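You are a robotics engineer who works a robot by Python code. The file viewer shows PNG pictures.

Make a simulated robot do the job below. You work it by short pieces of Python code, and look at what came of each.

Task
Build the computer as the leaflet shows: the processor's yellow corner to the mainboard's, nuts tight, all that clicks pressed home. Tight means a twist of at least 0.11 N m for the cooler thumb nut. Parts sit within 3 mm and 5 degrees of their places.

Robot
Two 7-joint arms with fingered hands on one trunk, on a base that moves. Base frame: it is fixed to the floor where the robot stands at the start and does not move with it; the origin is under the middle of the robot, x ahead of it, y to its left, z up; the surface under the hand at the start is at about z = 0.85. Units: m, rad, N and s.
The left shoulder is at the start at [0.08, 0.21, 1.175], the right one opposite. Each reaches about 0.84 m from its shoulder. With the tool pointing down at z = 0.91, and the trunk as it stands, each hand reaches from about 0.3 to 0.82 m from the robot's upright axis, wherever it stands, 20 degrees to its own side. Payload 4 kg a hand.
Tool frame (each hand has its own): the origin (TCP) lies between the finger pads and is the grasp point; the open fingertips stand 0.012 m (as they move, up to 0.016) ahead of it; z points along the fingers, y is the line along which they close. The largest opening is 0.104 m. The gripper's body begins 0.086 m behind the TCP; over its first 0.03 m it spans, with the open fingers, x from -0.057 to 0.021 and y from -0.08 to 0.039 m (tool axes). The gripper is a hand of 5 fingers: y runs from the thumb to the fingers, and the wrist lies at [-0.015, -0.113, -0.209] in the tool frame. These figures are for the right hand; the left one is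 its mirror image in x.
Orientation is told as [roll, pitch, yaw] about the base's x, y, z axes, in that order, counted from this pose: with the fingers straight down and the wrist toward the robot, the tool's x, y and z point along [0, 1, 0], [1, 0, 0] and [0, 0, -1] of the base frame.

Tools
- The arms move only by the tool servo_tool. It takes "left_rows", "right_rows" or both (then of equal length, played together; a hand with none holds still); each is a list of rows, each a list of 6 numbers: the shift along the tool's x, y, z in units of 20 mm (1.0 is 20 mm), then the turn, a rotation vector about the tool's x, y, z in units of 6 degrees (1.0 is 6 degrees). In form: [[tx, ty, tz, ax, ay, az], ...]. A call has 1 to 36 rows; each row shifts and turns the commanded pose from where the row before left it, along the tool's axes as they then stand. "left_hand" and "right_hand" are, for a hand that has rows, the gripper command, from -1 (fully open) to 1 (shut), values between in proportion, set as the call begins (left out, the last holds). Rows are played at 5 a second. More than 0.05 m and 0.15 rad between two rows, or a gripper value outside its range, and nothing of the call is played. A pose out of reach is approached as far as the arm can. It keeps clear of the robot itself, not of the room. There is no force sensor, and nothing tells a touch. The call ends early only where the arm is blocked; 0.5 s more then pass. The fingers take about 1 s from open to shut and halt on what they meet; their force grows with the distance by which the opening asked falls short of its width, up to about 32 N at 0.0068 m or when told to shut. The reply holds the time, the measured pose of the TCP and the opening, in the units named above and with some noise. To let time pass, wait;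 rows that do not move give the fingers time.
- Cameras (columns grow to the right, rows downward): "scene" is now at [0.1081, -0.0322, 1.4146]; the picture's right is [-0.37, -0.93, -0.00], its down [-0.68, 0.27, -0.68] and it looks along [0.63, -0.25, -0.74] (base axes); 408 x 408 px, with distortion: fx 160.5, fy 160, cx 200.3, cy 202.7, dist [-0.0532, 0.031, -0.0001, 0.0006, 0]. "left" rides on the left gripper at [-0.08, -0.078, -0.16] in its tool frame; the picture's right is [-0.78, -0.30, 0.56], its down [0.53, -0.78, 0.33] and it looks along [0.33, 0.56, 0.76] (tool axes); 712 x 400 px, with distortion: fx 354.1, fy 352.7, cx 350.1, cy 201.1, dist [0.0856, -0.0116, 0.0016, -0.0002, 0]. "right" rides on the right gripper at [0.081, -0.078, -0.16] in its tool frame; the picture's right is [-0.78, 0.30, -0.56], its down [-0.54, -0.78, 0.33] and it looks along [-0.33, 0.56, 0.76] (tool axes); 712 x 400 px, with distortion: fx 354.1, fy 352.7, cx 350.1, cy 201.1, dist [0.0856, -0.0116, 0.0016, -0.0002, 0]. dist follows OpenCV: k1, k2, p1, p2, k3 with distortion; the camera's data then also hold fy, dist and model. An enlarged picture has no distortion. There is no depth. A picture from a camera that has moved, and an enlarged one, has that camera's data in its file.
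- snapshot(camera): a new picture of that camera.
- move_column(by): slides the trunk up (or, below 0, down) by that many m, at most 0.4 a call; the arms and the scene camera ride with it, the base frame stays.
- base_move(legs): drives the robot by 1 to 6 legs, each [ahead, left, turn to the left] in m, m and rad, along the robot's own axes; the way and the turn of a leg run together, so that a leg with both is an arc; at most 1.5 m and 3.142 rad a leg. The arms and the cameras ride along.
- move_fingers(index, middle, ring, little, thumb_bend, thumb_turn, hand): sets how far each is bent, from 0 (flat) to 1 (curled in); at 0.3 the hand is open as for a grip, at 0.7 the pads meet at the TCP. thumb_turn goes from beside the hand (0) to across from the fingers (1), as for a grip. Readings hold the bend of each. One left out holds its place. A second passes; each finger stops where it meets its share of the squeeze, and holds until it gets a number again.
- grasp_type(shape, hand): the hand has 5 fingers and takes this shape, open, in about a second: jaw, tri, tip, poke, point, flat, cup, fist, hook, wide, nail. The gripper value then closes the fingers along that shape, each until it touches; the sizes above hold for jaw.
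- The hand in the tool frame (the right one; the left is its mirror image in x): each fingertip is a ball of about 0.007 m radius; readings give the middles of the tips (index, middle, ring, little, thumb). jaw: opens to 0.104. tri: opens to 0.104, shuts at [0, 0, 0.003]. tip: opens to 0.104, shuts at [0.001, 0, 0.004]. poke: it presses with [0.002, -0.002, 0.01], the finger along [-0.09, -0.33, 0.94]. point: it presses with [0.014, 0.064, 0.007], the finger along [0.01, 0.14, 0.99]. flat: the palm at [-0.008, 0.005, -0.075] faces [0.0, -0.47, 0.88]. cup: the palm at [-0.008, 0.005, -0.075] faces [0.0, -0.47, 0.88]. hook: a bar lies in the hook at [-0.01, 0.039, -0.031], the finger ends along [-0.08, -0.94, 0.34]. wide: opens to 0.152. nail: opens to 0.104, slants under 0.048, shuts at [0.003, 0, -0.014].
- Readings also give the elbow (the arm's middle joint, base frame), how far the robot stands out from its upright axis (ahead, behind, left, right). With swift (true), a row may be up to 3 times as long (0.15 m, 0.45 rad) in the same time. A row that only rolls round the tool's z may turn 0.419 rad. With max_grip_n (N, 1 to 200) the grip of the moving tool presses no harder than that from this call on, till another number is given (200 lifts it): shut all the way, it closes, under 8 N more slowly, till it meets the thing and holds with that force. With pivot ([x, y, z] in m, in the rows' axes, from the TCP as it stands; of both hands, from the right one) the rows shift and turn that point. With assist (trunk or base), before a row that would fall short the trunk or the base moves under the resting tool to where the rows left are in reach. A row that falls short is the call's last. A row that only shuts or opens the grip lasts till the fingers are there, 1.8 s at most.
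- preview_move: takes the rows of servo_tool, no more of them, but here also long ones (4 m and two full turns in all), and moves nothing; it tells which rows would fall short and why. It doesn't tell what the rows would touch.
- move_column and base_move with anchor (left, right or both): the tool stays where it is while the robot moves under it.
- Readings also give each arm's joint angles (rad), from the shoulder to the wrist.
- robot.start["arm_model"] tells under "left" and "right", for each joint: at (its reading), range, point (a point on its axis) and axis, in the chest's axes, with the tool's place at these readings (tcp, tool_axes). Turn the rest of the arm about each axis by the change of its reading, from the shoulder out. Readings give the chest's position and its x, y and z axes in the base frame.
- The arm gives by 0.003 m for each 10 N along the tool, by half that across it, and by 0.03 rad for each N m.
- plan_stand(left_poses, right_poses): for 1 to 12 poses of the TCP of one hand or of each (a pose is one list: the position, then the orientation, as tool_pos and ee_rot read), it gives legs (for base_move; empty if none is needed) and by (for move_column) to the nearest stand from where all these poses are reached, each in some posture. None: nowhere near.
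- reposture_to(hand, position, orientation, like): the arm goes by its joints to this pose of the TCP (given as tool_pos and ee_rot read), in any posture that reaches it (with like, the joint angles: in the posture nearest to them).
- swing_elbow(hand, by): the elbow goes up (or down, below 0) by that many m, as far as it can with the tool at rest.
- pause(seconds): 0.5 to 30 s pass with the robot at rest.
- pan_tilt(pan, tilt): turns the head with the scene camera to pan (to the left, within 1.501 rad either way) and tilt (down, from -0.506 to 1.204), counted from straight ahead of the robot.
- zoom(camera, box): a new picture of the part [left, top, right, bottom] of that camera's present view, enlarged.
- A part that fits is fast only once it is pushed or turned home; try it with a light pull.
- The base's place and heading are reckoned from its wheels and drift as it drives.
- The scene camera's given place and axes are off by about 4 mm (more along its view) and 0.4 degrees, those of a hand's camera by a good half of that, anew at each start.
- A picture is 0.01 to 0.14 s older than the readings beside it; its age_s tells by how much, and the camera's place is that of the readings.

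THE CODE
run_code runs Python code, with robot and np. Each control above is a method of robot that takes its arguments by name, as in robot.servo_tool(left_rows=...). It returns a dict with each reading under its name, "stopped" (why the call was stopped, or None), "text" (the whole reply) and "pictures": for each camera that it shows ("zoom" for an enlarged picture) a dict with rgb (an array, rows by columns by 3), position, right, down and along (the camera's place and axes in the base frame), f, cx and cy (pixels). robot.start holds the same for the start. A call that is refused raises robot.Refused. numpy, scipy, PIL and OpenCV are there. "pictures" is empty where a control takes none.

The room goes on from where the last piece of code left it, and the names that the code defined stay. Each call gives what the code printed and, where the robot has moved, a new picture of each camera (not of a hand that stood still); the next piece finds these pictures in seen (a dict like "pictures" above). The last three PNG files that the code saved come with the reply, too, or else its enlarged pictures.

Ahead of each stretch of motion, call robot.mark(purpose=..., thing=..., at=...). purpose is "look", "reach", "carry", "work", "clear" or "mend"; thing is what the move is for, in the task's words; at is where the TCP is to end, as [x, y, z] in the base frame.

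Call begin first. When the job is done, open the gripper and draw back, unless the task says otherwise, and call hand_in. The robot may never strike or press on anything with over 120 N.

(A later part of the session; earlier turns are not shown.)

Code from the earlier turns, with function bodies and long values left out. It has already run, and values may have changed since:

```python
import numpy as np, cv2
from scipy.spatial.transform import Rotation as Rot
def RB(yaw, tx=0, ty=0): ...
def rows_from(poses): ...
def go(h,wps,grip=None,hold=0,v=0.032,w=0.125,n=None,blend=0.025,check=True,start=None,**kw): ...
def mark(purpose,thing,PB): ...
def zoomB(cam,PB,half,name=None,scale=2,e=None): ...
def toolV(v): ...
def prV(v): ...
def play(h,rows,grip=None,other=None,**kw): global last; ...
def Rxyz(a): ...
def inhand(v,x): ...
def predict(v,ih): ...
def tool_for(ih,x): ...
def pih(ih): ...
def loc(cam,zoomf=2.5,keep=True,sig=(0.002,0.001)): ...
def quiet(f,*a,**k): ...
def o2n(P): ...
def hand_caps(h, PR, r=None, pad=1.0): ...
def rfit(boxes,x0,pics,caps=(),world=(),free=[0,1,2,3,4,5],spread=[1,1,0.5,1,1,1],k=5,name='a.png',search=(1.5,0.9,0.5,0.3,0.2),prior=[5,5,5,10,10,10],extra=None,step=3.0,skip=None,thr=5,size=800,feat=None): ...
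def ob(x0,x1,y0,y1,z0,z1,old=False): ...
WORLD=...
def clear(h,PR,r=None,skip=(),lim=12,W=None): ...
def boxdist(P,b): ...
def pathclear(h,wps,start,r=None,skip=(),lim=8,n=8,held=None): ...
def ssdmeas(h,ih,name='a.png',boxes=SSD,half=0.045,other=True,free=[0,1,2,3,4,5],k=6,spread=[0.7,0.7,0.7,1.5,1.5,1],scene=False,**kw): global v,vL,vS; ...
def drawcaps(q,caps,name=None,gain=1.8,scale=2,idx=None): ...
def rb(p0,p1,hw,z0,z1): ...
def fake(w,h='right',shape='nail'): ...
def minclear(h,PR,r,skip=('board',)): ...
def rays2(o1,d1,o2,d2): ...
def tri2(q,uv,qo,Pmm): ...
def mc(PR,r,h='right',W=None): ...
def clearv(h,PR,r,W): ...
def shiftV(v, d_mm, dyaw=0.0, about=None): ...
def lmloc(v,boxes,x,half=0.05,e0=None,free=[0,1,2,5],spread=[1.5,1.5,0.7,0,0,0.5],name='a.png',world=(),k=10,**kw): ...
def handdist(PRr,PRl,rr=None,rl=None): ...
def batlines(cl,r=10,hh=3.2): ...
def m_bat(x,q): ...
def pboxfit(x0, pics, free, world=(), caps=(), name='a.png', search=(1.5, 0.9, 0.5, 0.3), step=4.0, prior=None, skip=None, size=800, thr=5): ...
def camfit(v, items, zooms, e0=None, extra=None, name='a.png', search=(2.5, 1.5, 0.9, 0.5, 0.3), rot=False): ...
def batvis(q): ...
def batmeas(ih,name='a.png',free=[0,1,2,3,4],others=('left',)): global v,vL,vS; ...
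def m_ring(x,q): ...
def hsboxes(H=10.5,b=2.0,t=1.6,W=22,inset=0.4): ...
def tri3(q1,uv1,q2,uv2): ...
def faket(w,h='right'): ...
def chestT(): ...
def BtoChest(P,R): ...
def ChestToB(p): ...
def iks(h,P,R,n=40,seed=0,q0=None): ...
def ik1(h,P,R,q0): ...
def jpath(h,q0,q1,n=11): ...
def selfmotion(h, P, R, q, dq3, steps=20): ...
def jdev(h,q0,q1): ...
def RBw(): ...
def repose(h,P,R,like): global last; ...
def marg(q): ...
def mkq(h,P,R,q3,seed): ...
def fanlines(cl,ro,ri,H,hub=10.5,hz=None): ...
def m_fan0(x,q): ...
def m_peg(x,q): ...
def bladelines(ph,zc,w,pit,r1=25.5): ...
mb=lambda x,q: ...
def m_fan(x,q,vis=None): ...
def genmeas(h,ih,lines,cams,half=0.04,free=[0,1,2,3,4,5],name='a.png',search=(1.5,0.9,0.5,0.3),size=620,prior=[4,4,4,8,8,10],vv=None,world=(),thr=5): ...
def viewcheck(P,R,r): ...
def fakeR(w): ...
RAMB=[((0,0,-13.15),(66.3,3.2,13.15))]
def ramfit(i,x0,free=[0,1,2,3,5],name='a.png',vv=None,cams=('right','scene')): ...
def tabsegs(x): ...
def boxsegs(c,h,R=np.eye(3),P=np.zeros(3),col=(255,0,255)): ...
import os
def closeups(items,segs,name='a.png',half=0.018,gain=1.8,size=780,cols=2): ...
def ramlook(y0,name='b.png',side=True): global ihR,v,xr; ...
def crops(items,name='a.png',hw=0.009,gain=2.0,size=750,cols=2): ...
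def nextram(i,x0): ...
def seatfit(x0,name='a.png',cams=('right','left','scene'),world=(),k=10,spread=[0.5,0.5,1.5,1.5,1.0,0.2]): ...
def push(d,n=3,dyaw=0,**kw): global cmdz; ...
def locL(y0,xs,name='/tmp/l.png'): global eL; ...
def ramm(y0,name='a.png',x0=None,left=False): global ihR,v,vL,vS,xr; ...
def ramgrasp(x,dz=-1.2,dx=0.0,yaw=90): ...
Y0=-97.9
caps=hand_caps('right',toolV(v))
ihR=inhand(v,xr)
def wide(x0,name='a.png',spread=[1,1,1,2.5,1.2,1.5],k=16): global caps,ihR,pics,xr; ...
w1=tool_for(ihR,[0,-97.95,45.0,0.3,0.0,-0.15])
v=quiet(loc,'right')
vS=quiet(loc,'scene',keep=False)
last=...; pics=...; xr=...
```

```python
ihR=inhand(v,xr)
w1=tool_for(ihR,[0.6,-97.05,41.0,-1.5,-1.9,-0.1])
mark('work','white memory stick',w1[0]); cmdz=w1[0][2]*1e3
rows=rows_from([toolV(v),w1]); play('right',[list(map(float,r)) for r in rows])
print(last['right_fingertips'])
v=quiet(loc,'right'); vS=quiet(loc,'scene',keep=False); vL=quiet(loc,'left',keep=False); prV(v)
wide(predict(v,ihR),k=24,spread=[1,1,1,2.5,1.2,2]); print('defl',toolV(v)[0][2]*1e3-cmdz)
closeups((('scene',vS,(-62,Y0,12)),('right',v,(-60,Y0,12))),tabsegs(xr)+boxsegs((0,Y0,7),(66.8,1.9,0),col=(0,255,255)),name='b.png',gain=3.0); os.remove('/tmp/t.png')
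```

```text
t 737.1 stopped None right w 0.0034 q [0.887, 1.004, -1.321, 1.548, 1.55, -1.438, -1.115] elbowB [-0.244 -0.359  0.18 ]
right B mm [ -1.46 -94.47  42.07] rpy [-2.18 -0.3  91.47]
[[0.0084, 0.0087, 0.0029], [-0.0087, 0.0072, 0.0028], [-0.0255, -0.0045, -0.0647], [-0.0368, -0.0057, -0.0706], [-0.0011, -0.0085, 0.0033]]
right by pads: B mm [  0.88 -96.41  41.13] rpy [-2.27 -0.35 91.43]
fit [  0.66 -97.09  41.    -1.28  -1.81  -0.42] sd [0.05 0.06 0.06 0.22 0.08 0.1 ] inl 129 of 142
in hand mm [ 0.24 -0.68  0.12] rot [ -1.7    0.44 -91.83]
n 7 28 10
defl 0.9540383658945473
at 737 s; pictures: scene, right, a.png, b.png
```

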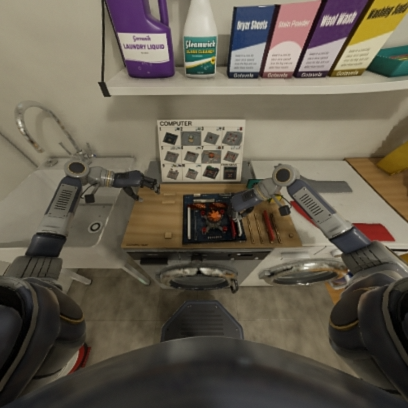

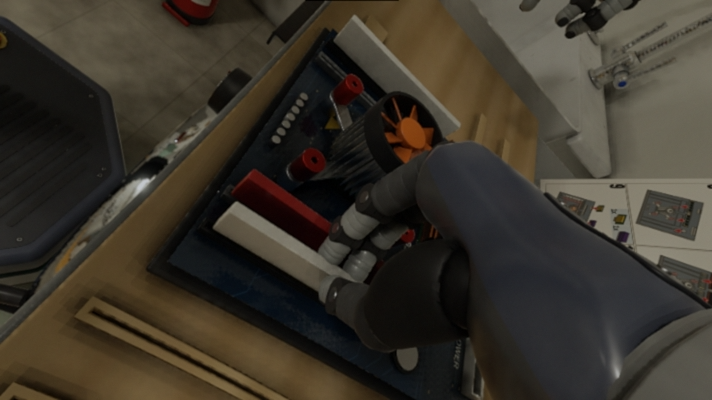

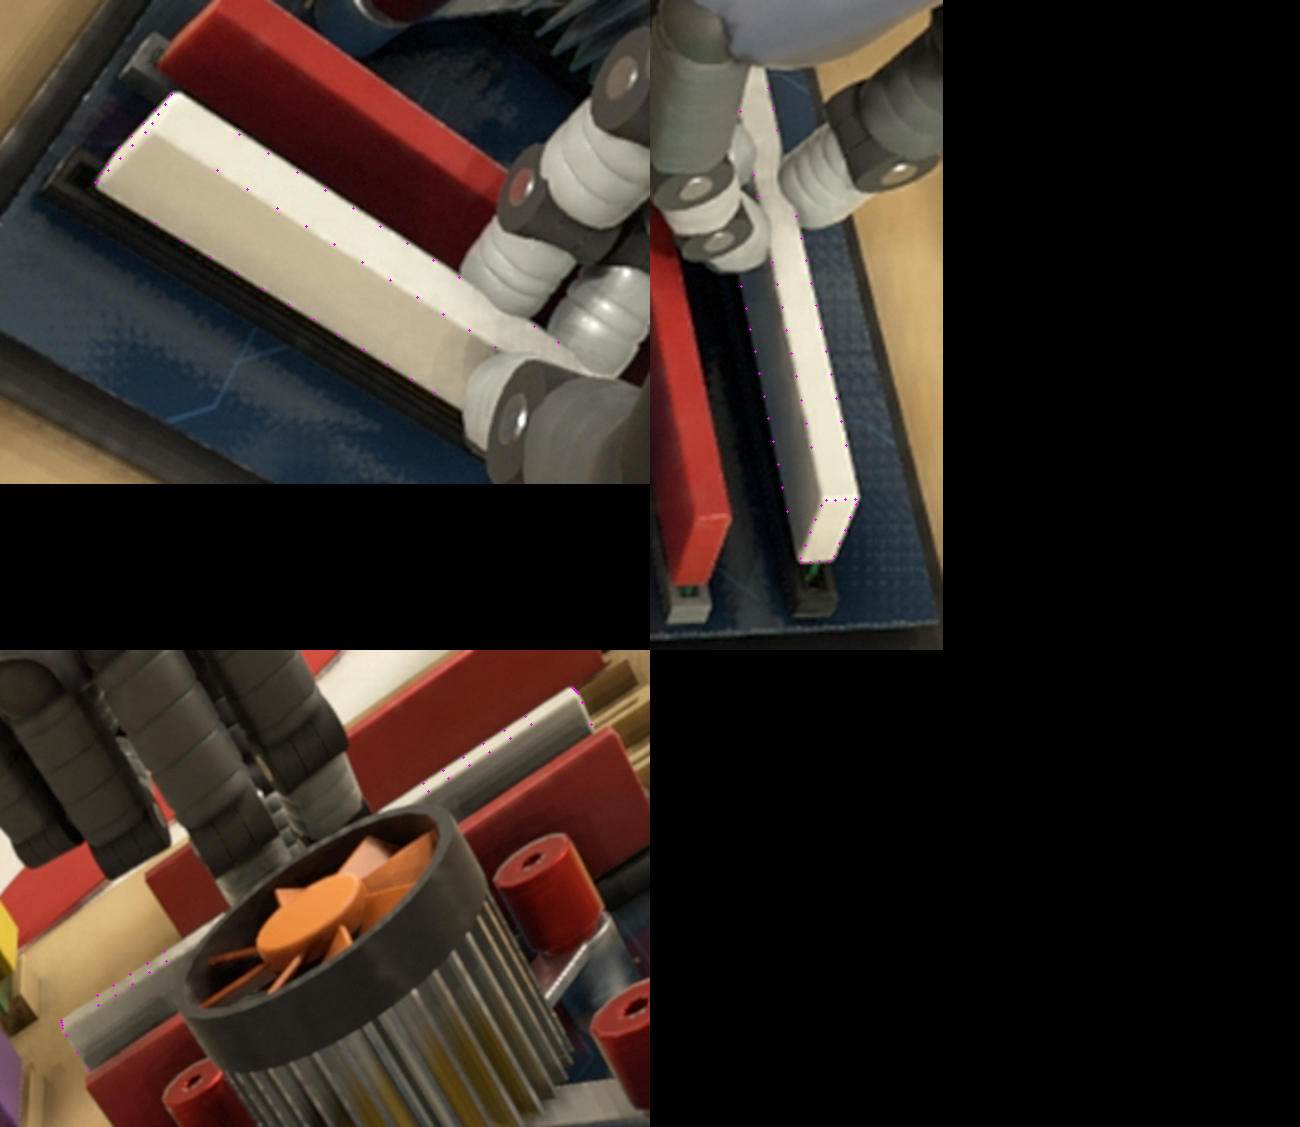

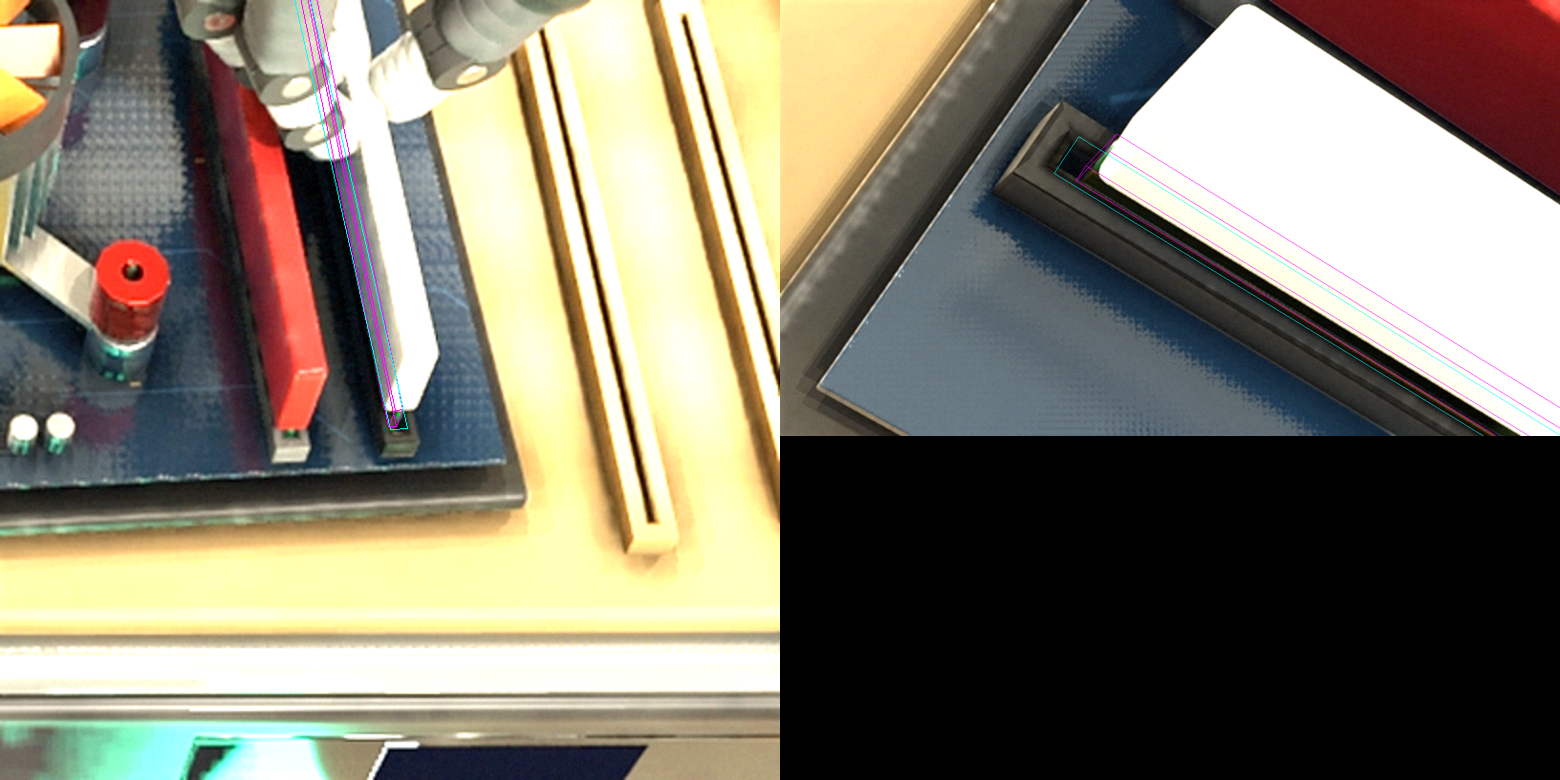

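```python
w1=tool_for(ihR,[-0.7,-97.5,41.2,-0.7,-1.3,-0.3]); w2=tool_for(ihR,[-0.3,-97.6,39.2,-0.5,0,-0.3])
mark('work','white memory stick',w2[0]); cmdz+=(w2[0][2]-toolV(v)[0][2])*1e3
rows=rows_from([toolV(v),w1,w2]); play('right',[list(map(float,r)) for r in rows])
print(last['right_fingertips'])
ramm(Y0)
closeups((('scene',vS,(-62,Y0,12)),('right',v,(-60,Y0,12))),tabsegs(xr)+boxsegs((0,Y0,7),(66.8,1.9,0),col=(0,255,255)),name='b.png',gain=3.0); os.remove('/tmp/t.png')
```

```text
t 737.9 stopped None right w 0.0037 q [0.871, 1.005, -1.314, 1.513, 1.574, -1.459, -1.127] elbowB [-0.242 -0.36   0.185]
right B mm [ -1.93 -95.56  41.  ] rpy [-0.52 -1.07 91.99]
[[0.0079, 0.0069, 0.0028], [-0.0121, 0.0074, 0.0029], [-0.0255, -0.0045, -0.0647], [-0.0368, -0.0057, -0.0706], [-0.0011, -0.0085, 0.0033]]
right by pads: B mm [ -0.29 -97.46  39.83] rpy [-0.69 -0.97 91.82]
fit [  0.23 -98.74  39.89   0.81  -1.98  -0.88] sd [0.05 0.07 0.06 0.24 0.07 0.1 ] inl 120 of 141
in hand mm [-0.48 -1.29 -0.07] rot [ -0.19  -1.33 -92.67]
ends 37.59 42.18 cmd z 38.38 defl 1.45 n 8 10 29
at 738 s; pictures: scene, a.png, b.png
```

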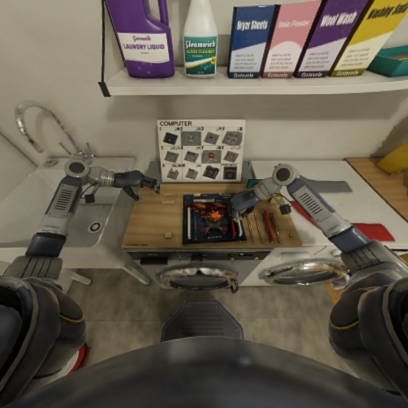

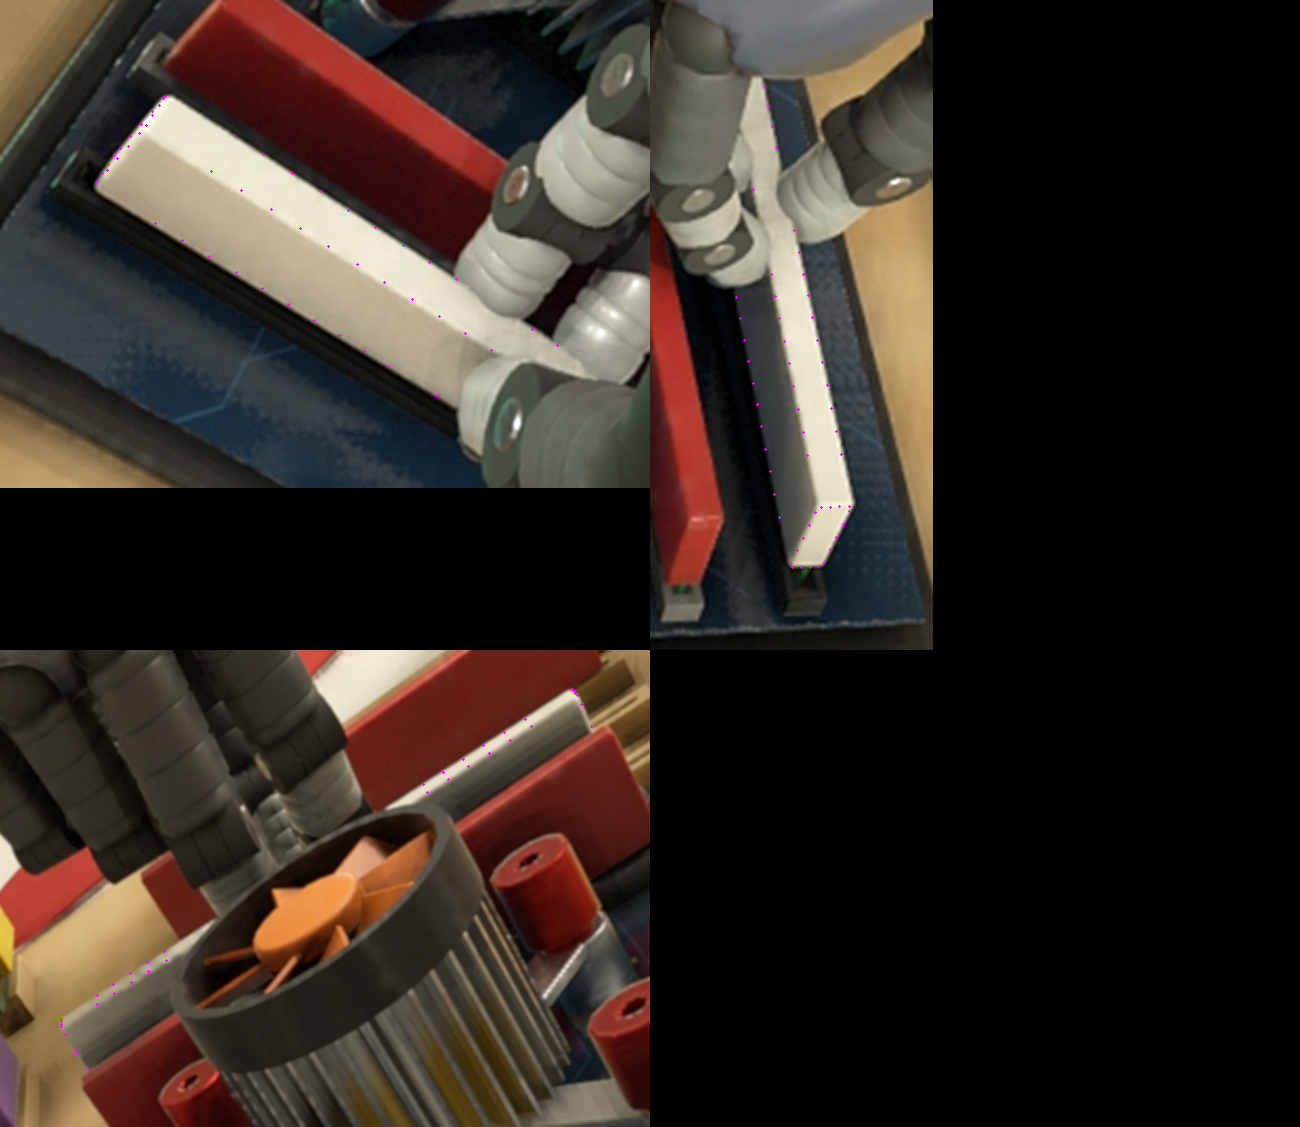

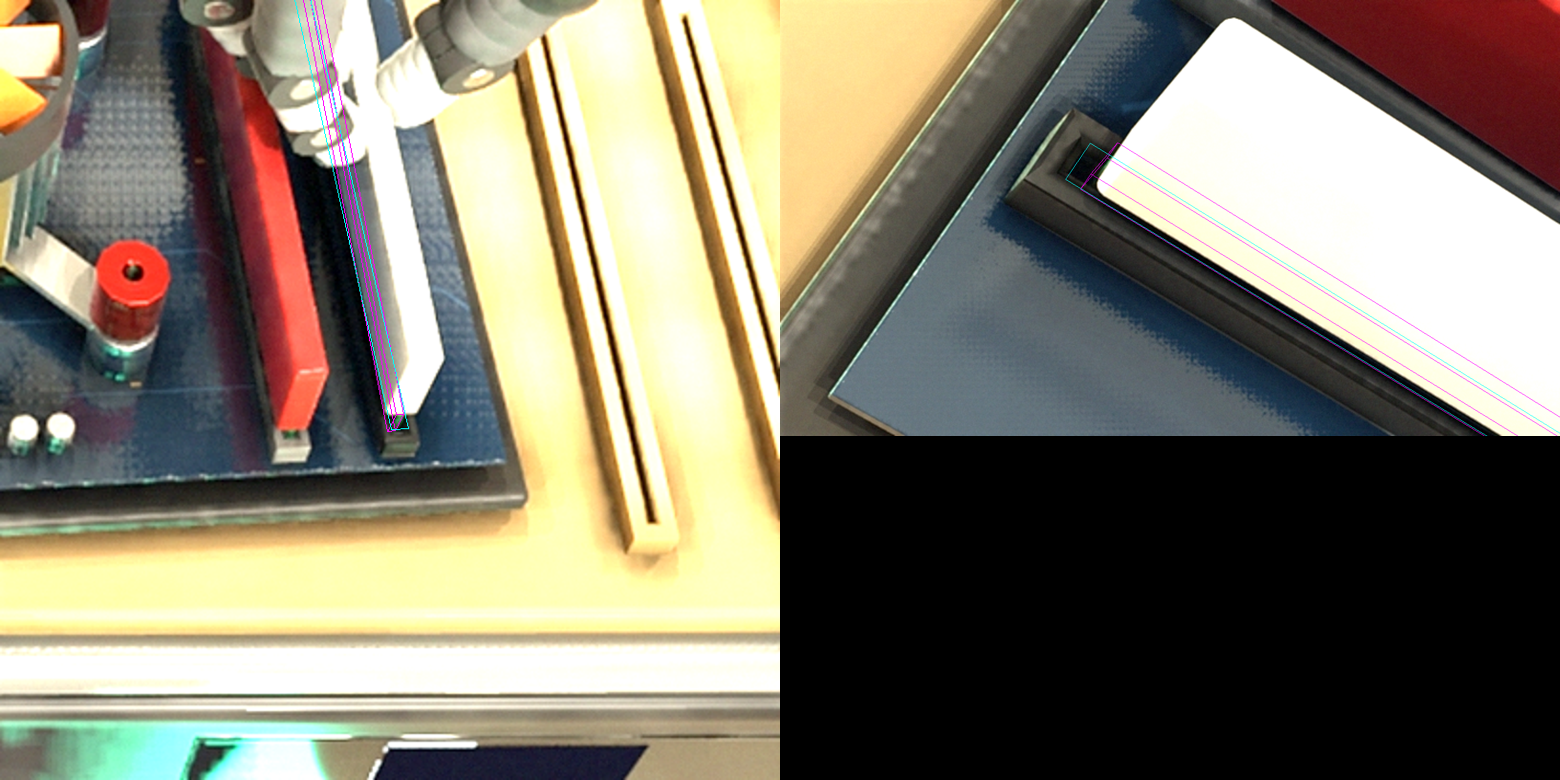

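```python
ihf=(np.array([0.0,-0.0009,0.0001]),RB(0).T@Rxyz([-1.0,0.0,-92.2]))
w1=tool_for(ihf,[-1.5,-97.7,43.0,-0.3,-2.5,-0.2])
print((w1[0]-toolV(v)[0])*1e3)
mark('mend','white memory stick',w1[0]); dfl=toolV(v)[0][2]*1e3-cmdz; up=np.array([0,0,0.0008]); cmdz=w1[0][2]*1e3
rows=rows_from([toolV(v),(0.4*toolV(v)[0]+0.6*w1[0]+up,w1[1]),(w1[0]+up,w1[1])]); play('right',[list(map(float,r)) for r in rows])
print(last['right_fingertips'])
ihR=ihf; ramm(Y0)
closeups((('scene',vS,(-62,Y0,12)),('right',v,(-60,Y0,12))),tabsegs(xr)+boxsegs((0,Y0,7),(66.8,1.9,0),col=(0,255,255)),name='b.png',gain=3.0); os.remove('/tmp/t.png')
```

```text
[-1.2459  0.6628  3.2808]
t 738.6 stopped None right w 0.0037 q [0.89, 1.002, -1.314, 1.555, 1.559, -1.45, -1.122] elbowB [-0.248 -0.359  0.179]
right B mm [ -4.08 -93.89  44.69] rpy [-2.26 -0.67 92.  ]
[[0.0079, 0.0069, 0.0028], [-0.0121, 0.0074, 0.0029], [-0.0255, -0.0045, -0.0647], [-0.0368, -0.0057, -0.0706], [-0.0011, -0.0085, 0.0033]]
right by pads: B mm [ -2.1  -96.47  43.83] rpy [-2.18 -0.72 92.  ]
fit [ -1.37 -97.65  43.67  -0.39  -2.21  -0.46] sd [0.06 0.06 0.06 0.24 0.08 0.1 ] inl 133 of 149
in hand mm [-0.69 -1.2   0.16] rot [ -1.21  -0.06 -92.43]
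ends 41.11 46.24 cmd z 43.11 defl 0.72 n 4 10 29
at 739 s; pictures: scene, right, a.png, b.png
```

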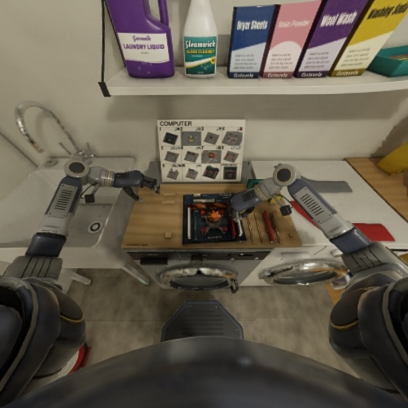

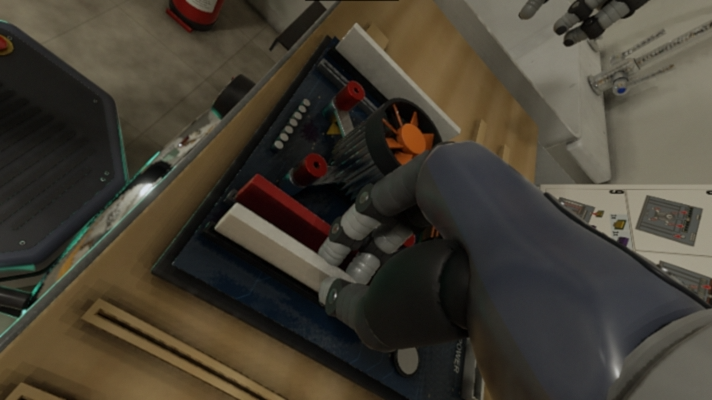

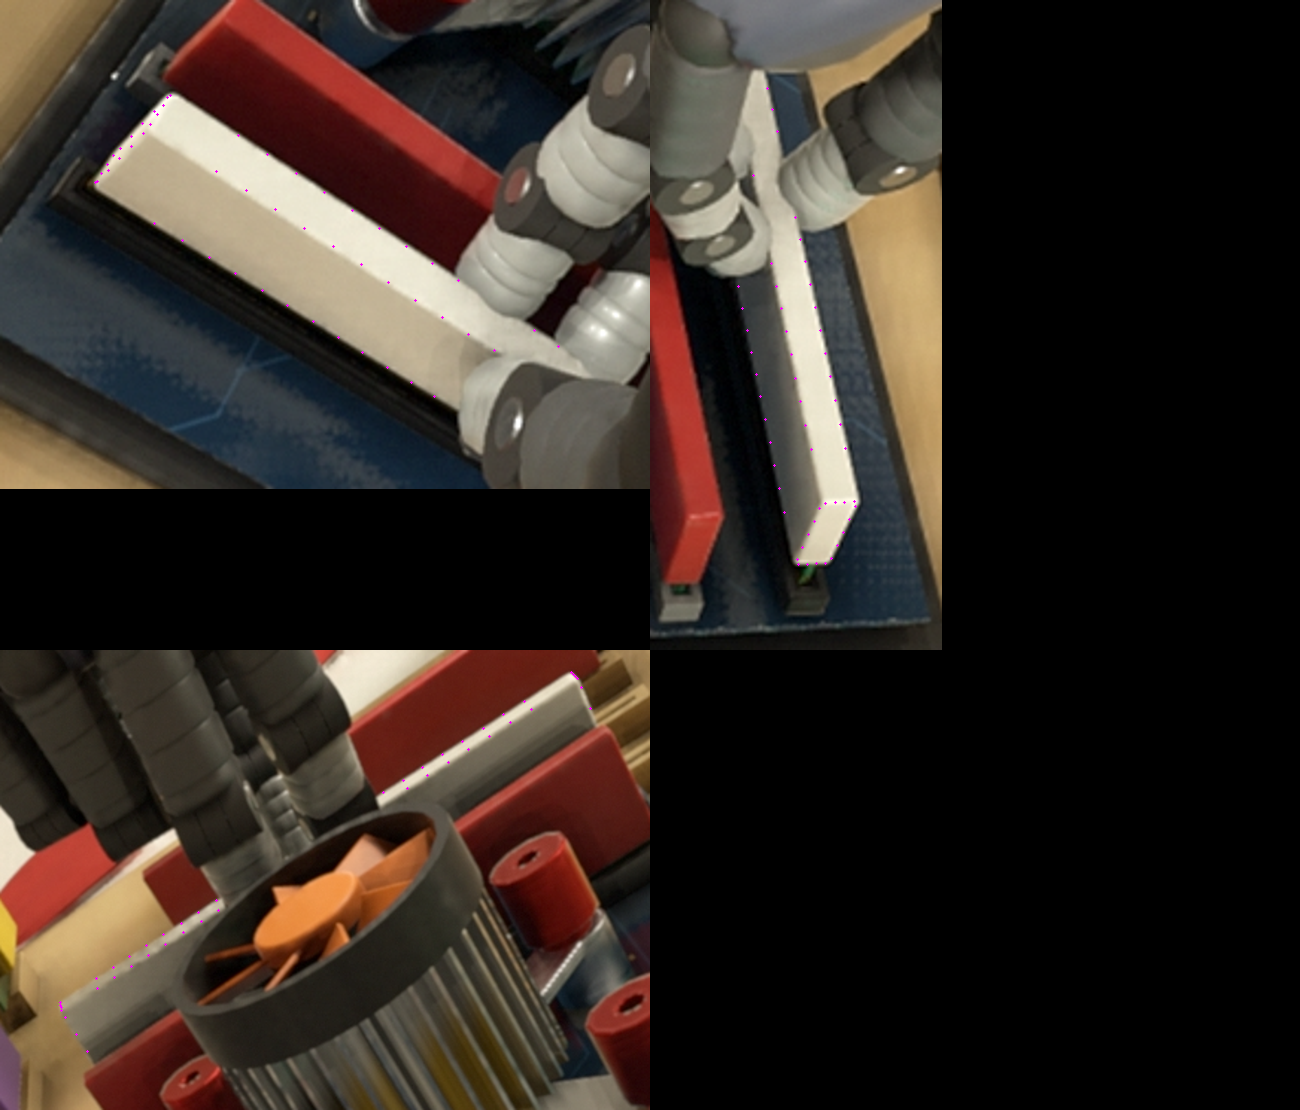

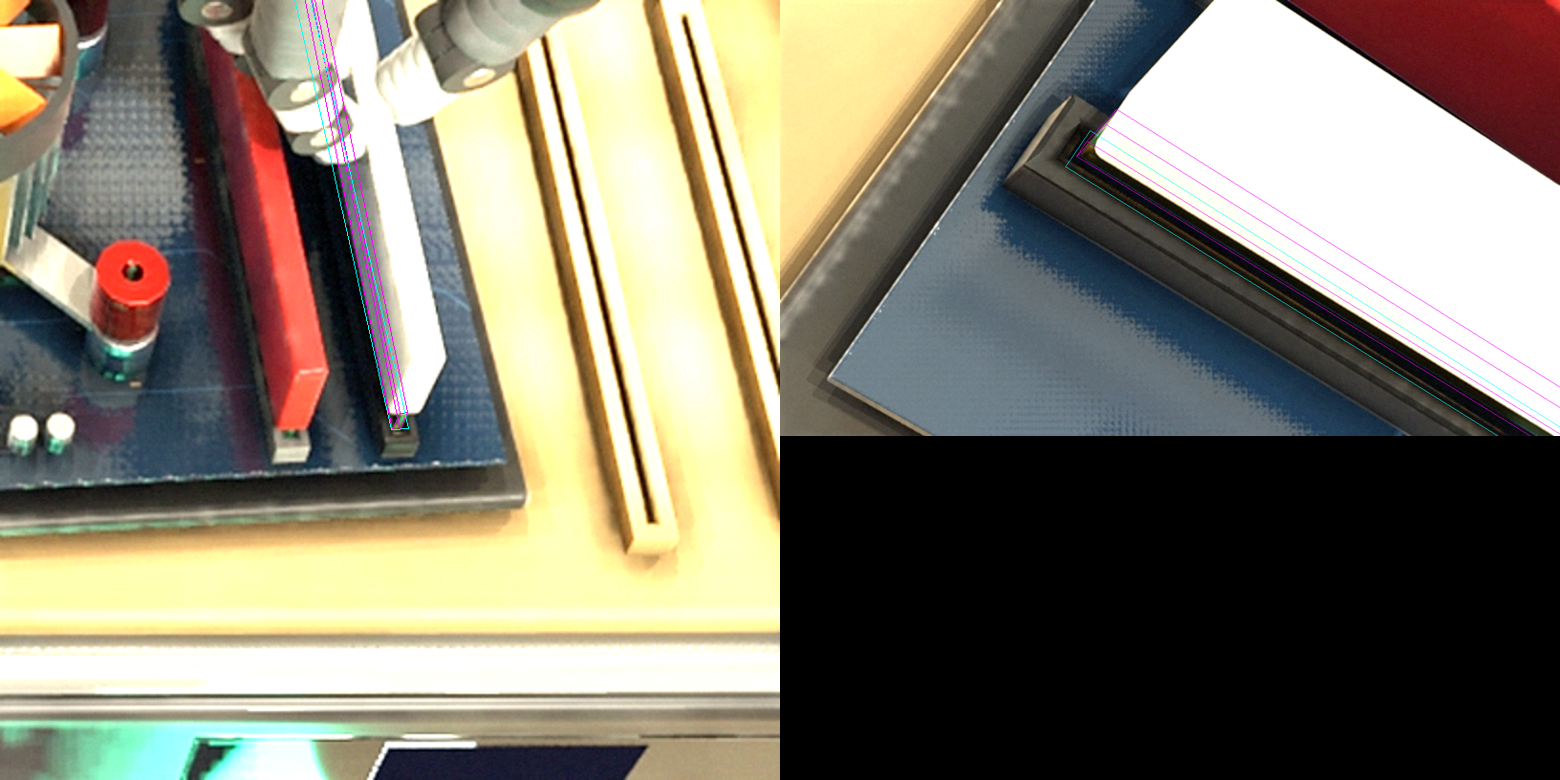

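```python
w1=tool_for(ihR,[-0.7,-97.7,41.6,-0.3,-1.0,-0.2]); w2=tool_for(ihR,[0.0,-97.8,37.6,-0.2,0.1,-0.2])
mark('work','white memory stick',w2[0]); cmdz=w2[0][2]*1e3
rows=rows_from([toolV(v),w1,w2]); play('right',[list(map(float,r)) for r in rows])
print(last['right_fingertips'])
ramm(Y0)
```

```text
t 739.4 stopped None right w 0.0038 q [0.866, 1.005, -1.309, 1.508, 1.58, -1.468, -1.126] elbowB [-0.241 -0.358  0.183]
right B mm [ -3.41 -94.79  41.24] rpy [-0.03 -1.02 91.95]
[[0.0079, 0.0069, 0.0028], [-0.0121, 0.0074, 0.0029], [-0.0255, -0.0045, -0.0647], [-0.0368, -0.0057, -0.0706], [-0.0011, -0.0085, 0.0033]]
right by pads: B mm [ -3.41 -94.79  41.24] rpy [-0.03 -1.02 91.95]
fit [ -2.76 -96.74  42.24  -0.84   0.91  -0.97] sd [0.06 0.07 0.09 0.18 0.1  0.11] inl 104 of 146
in hand mm [-0.58 -1.96 -1.04] rot [ -1.86   0.89 -92.94]
ends 43.30 41.18 cmd z 37.79 defl 3.45 n 3 9 30
at 739 s; pictures: scene, right, a.png
```

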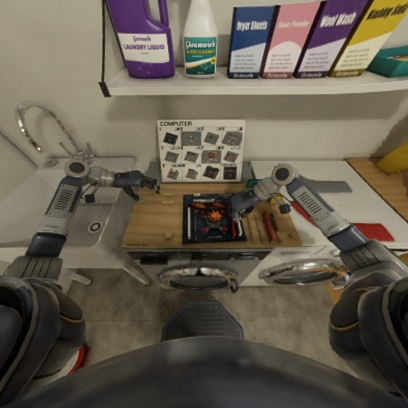

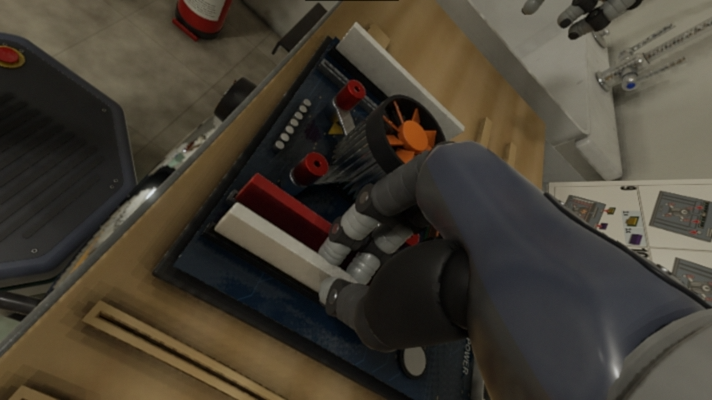

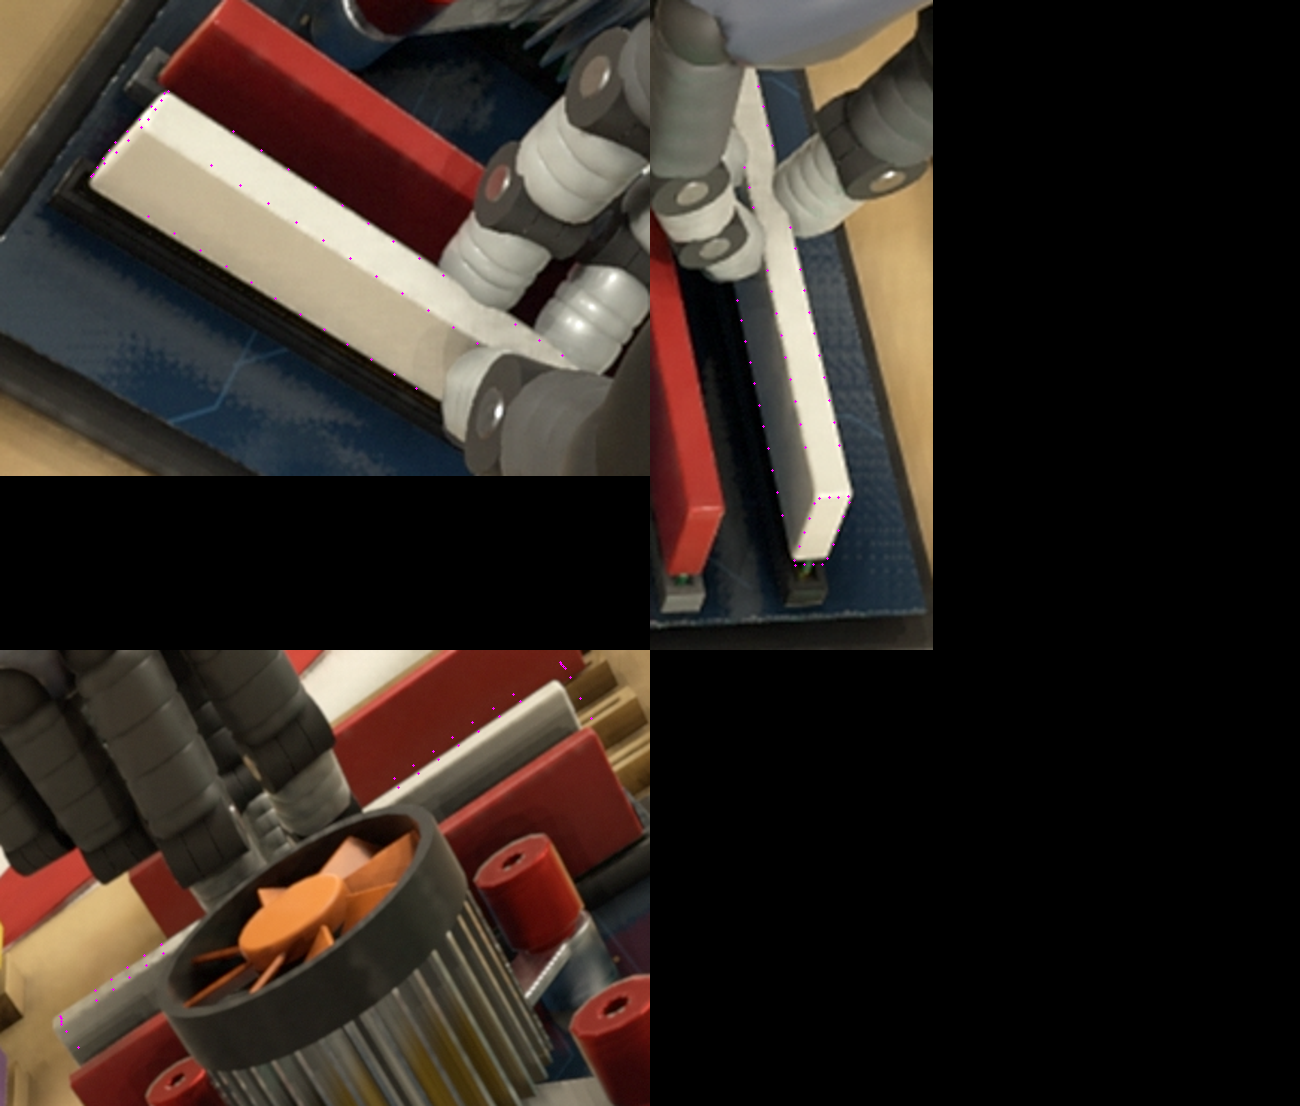

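```python
def ramm(y0,name='a.png',x0=None,spread=[0.8,0.8,1.2,1.5,1.2,0.6],k=12):
    global v,vL,vS,xr,ihR,pics,caps
    v=quiet(loc,'right'); okR=v.get('n',0)>=5
    if not okR: shiftV(v,np.array([2.2,-1.9,-0.8]))
    prV(v); x0=predict(v,ihR) if x0 is None else np.array(x0,float)
    vS=quiet(loc,'scene',keep=False); cams=([('right',v)] if okR else [])+[('scene',vS)]
    vL=quiet(loc,'left',keep=False)
    if vL.get('n',0)>=8: cams.append(('left',vL))
    pics=[zoomB(c,x0[:3]*1e-3-[0,0,0.012],0.075,None,2,e=vv['e']) for c,vv in cams]
    caps=hand_caps('right',toolV(v))+hand_caps('left',toolV(vL))
    wl=[(b[0],b[1]*([0.85,0.85,1] if len(b)>3 else 1)) for k_,b in WORLD.items() if k_!='board' and not (k_.startswith('seat') and abs(b[0][1]-x0[1])<5)]
    xr=rfit(RAMB,x0,pics,caps,wl,spread=spread,k=k,name=name,step=5,size=650)
    if not okR and len(cams)>1: v=lmloc(v,RAMB,xr,half=0.075,free=[0,1],spread=[1,1,0,0,0,0],name='/tmp/l.png',step=5,k=6); os.remove('/tmp/l.png')
    ihR=inhand(v,xr); pih(ihR)
    print('ends %.2f %.2f'%(xr[2]+66.5*np.sin(np.radians(xr[4])),xr[2]-66.5*np.sin(np.radians(xr[4]))),'cmd z %.2f defl %.2f'%(cmdz,toolV(v)[0][2]*1e3-cmdz),'n',v.get('n'),vL.get('n'),vS.get('n'))
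ramm(Y0,x0=[-0.3,-97.7,40.8,-0.3,0,-0.3])
```

```text
right by pads: B mm [ -1.22 -96.13  40.43] rpy [-0.15 -0.97 91.97]
fit [ -0.83 -97.24  40.72  -1.21  -0.73  -0.53] sd [0.06 0.06 0.07 0.22 0.1  0.1 ] inl 136 of 141
in hand mm [-0.36 -1.12 -0.3 ] rot [ -2.19  -0.63 -92.48]
ends 39.87 41.57 cmd z 37.79 defl 2.64 n 6 9 30
at 739 s; pictures: a.png
```

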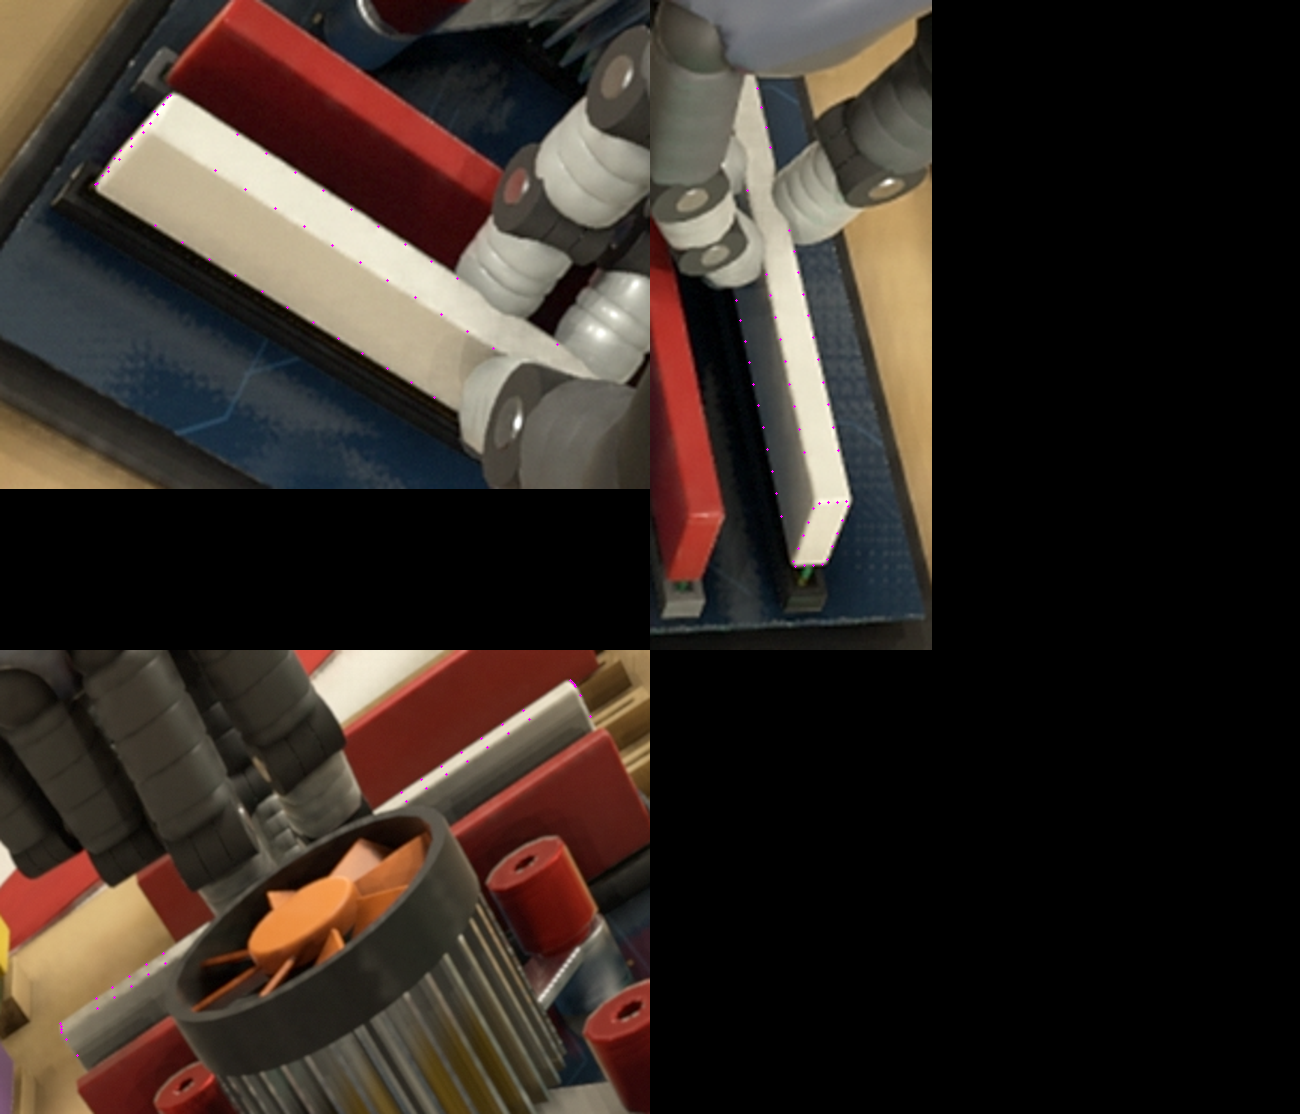

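```python
P,R=toolV(v); R2=Rot.from_euler('y',0.6,degrees=True).as_matrix()@R; P2=P+np.array([0.7,-1.2,-8])*1e-3; cmdz-=8
mark('work','white memory stick',P+[0,0,-0.003])
rows=rows_from([(P,R),(P,R),(0.6*P+0.4*P2,R2),(0.25*P+0.75*P2,R2),(P2,R2)]); play('right',[list(map(float,r)) for r in rows],1,max_grip_n=30)
print(last['right_fingertips'])
ramm(Y0,x0=[-0.3,-97.7,38,-0.3,0,-0.3],spread=[0.6,0.6,2,1.2,1,0.4],k=16)
```

```text
t 740.4 stopped None right w 0.0021 q [0.859, 1.002, -1.307, 1.487, 1.581, -1.466, -1.138] elbowB [-0.239 -0.354  0.184]
right B mm [ -2.35 -95.71  38.05] rpy [ 0.2  -1.34 91.85]
[[0.0079, 0.0069, 0.0028], [-0.0096, 0.0058, 0.0033], [-0.0255, -0.0045, -0.0647], [-0.0368, -0.0057, -0.0706], [0.0008, -0.0087, 0.0022]]
right by pads: B mm [  0.34 -96.78  38.24] rpy [ 0.23 -1.3  91.83]
fit [ -0.47 -98.03  39.24   0.24  -0.07  -0.49] sd [0.05 0.06 0.06 0.17 0.08 0.09] inl 132 of 140
in hand mm [ 0.86 -1.2  -1.03] rot [ -1.05  -0.35 -92.32]
ends 39.17 39.32 cmd z 29.79 defl 8.45 n 6 9 29
at 740 s; pictures: scene, a.png
```

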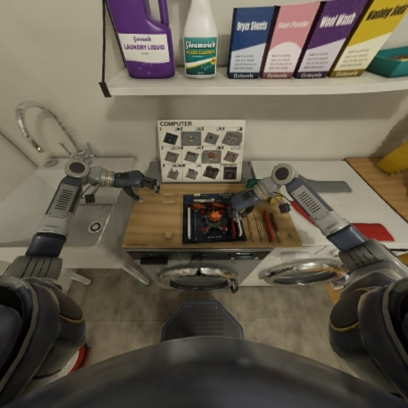

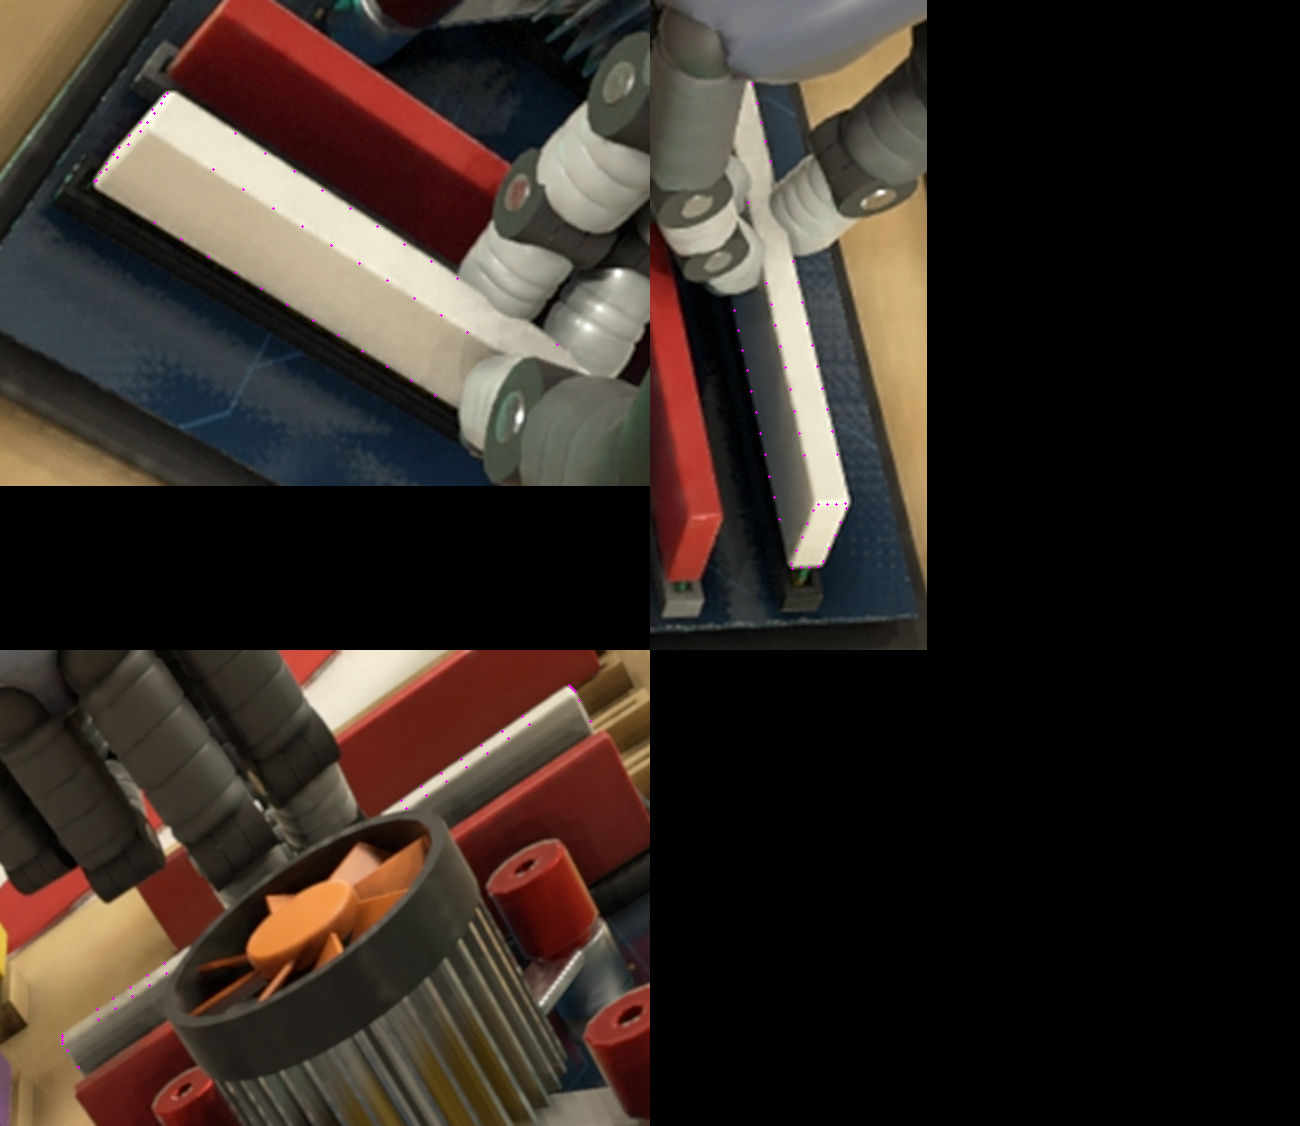

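```python
mark('work','white memory stick',toolV(v)[0]+[0,0,-0.004])
push([0,-0.6,-9.5],n=3)
ramm(Y0,x0=[-0.3,-97.7,35.6,-0.3,0,-0.3],spread=[0.6,0.6,1,1.2,0.7,0.3],k=12)
print(clear('right',toolV(v),last))
```

```text
t 741.1 stopped None right w 0.0028 q [0.864, 0.99, -1.302, 1.478, 1.583, -1.461, -1.159] elbowB [-0.242 -0.354  0.181]
right B mm [ -1.36 -95.41  37.59] rpy [-0.3  -2.19 92.02]
right by pads: B mm [  1.03 -96.9   36.63] rpy [-0.21 -2.   91.92]
fit [ -0.77 -98.8   37.89   1.19  -0.7   -0.52] sd [0.06 0.06 0.06 0.21 0.08 0.09] inl 131 of 142
in hand mm [ 1.86 -1.79 -1.33] rot [ -0.81  -0.58 -92.4 ]
ends 37.07 38.71 cmd z 20.29 defl 16.34 n 8 9 29
['seat-74:idx_tip 3.2']
at 741 s; pictures: scene, a.png
```

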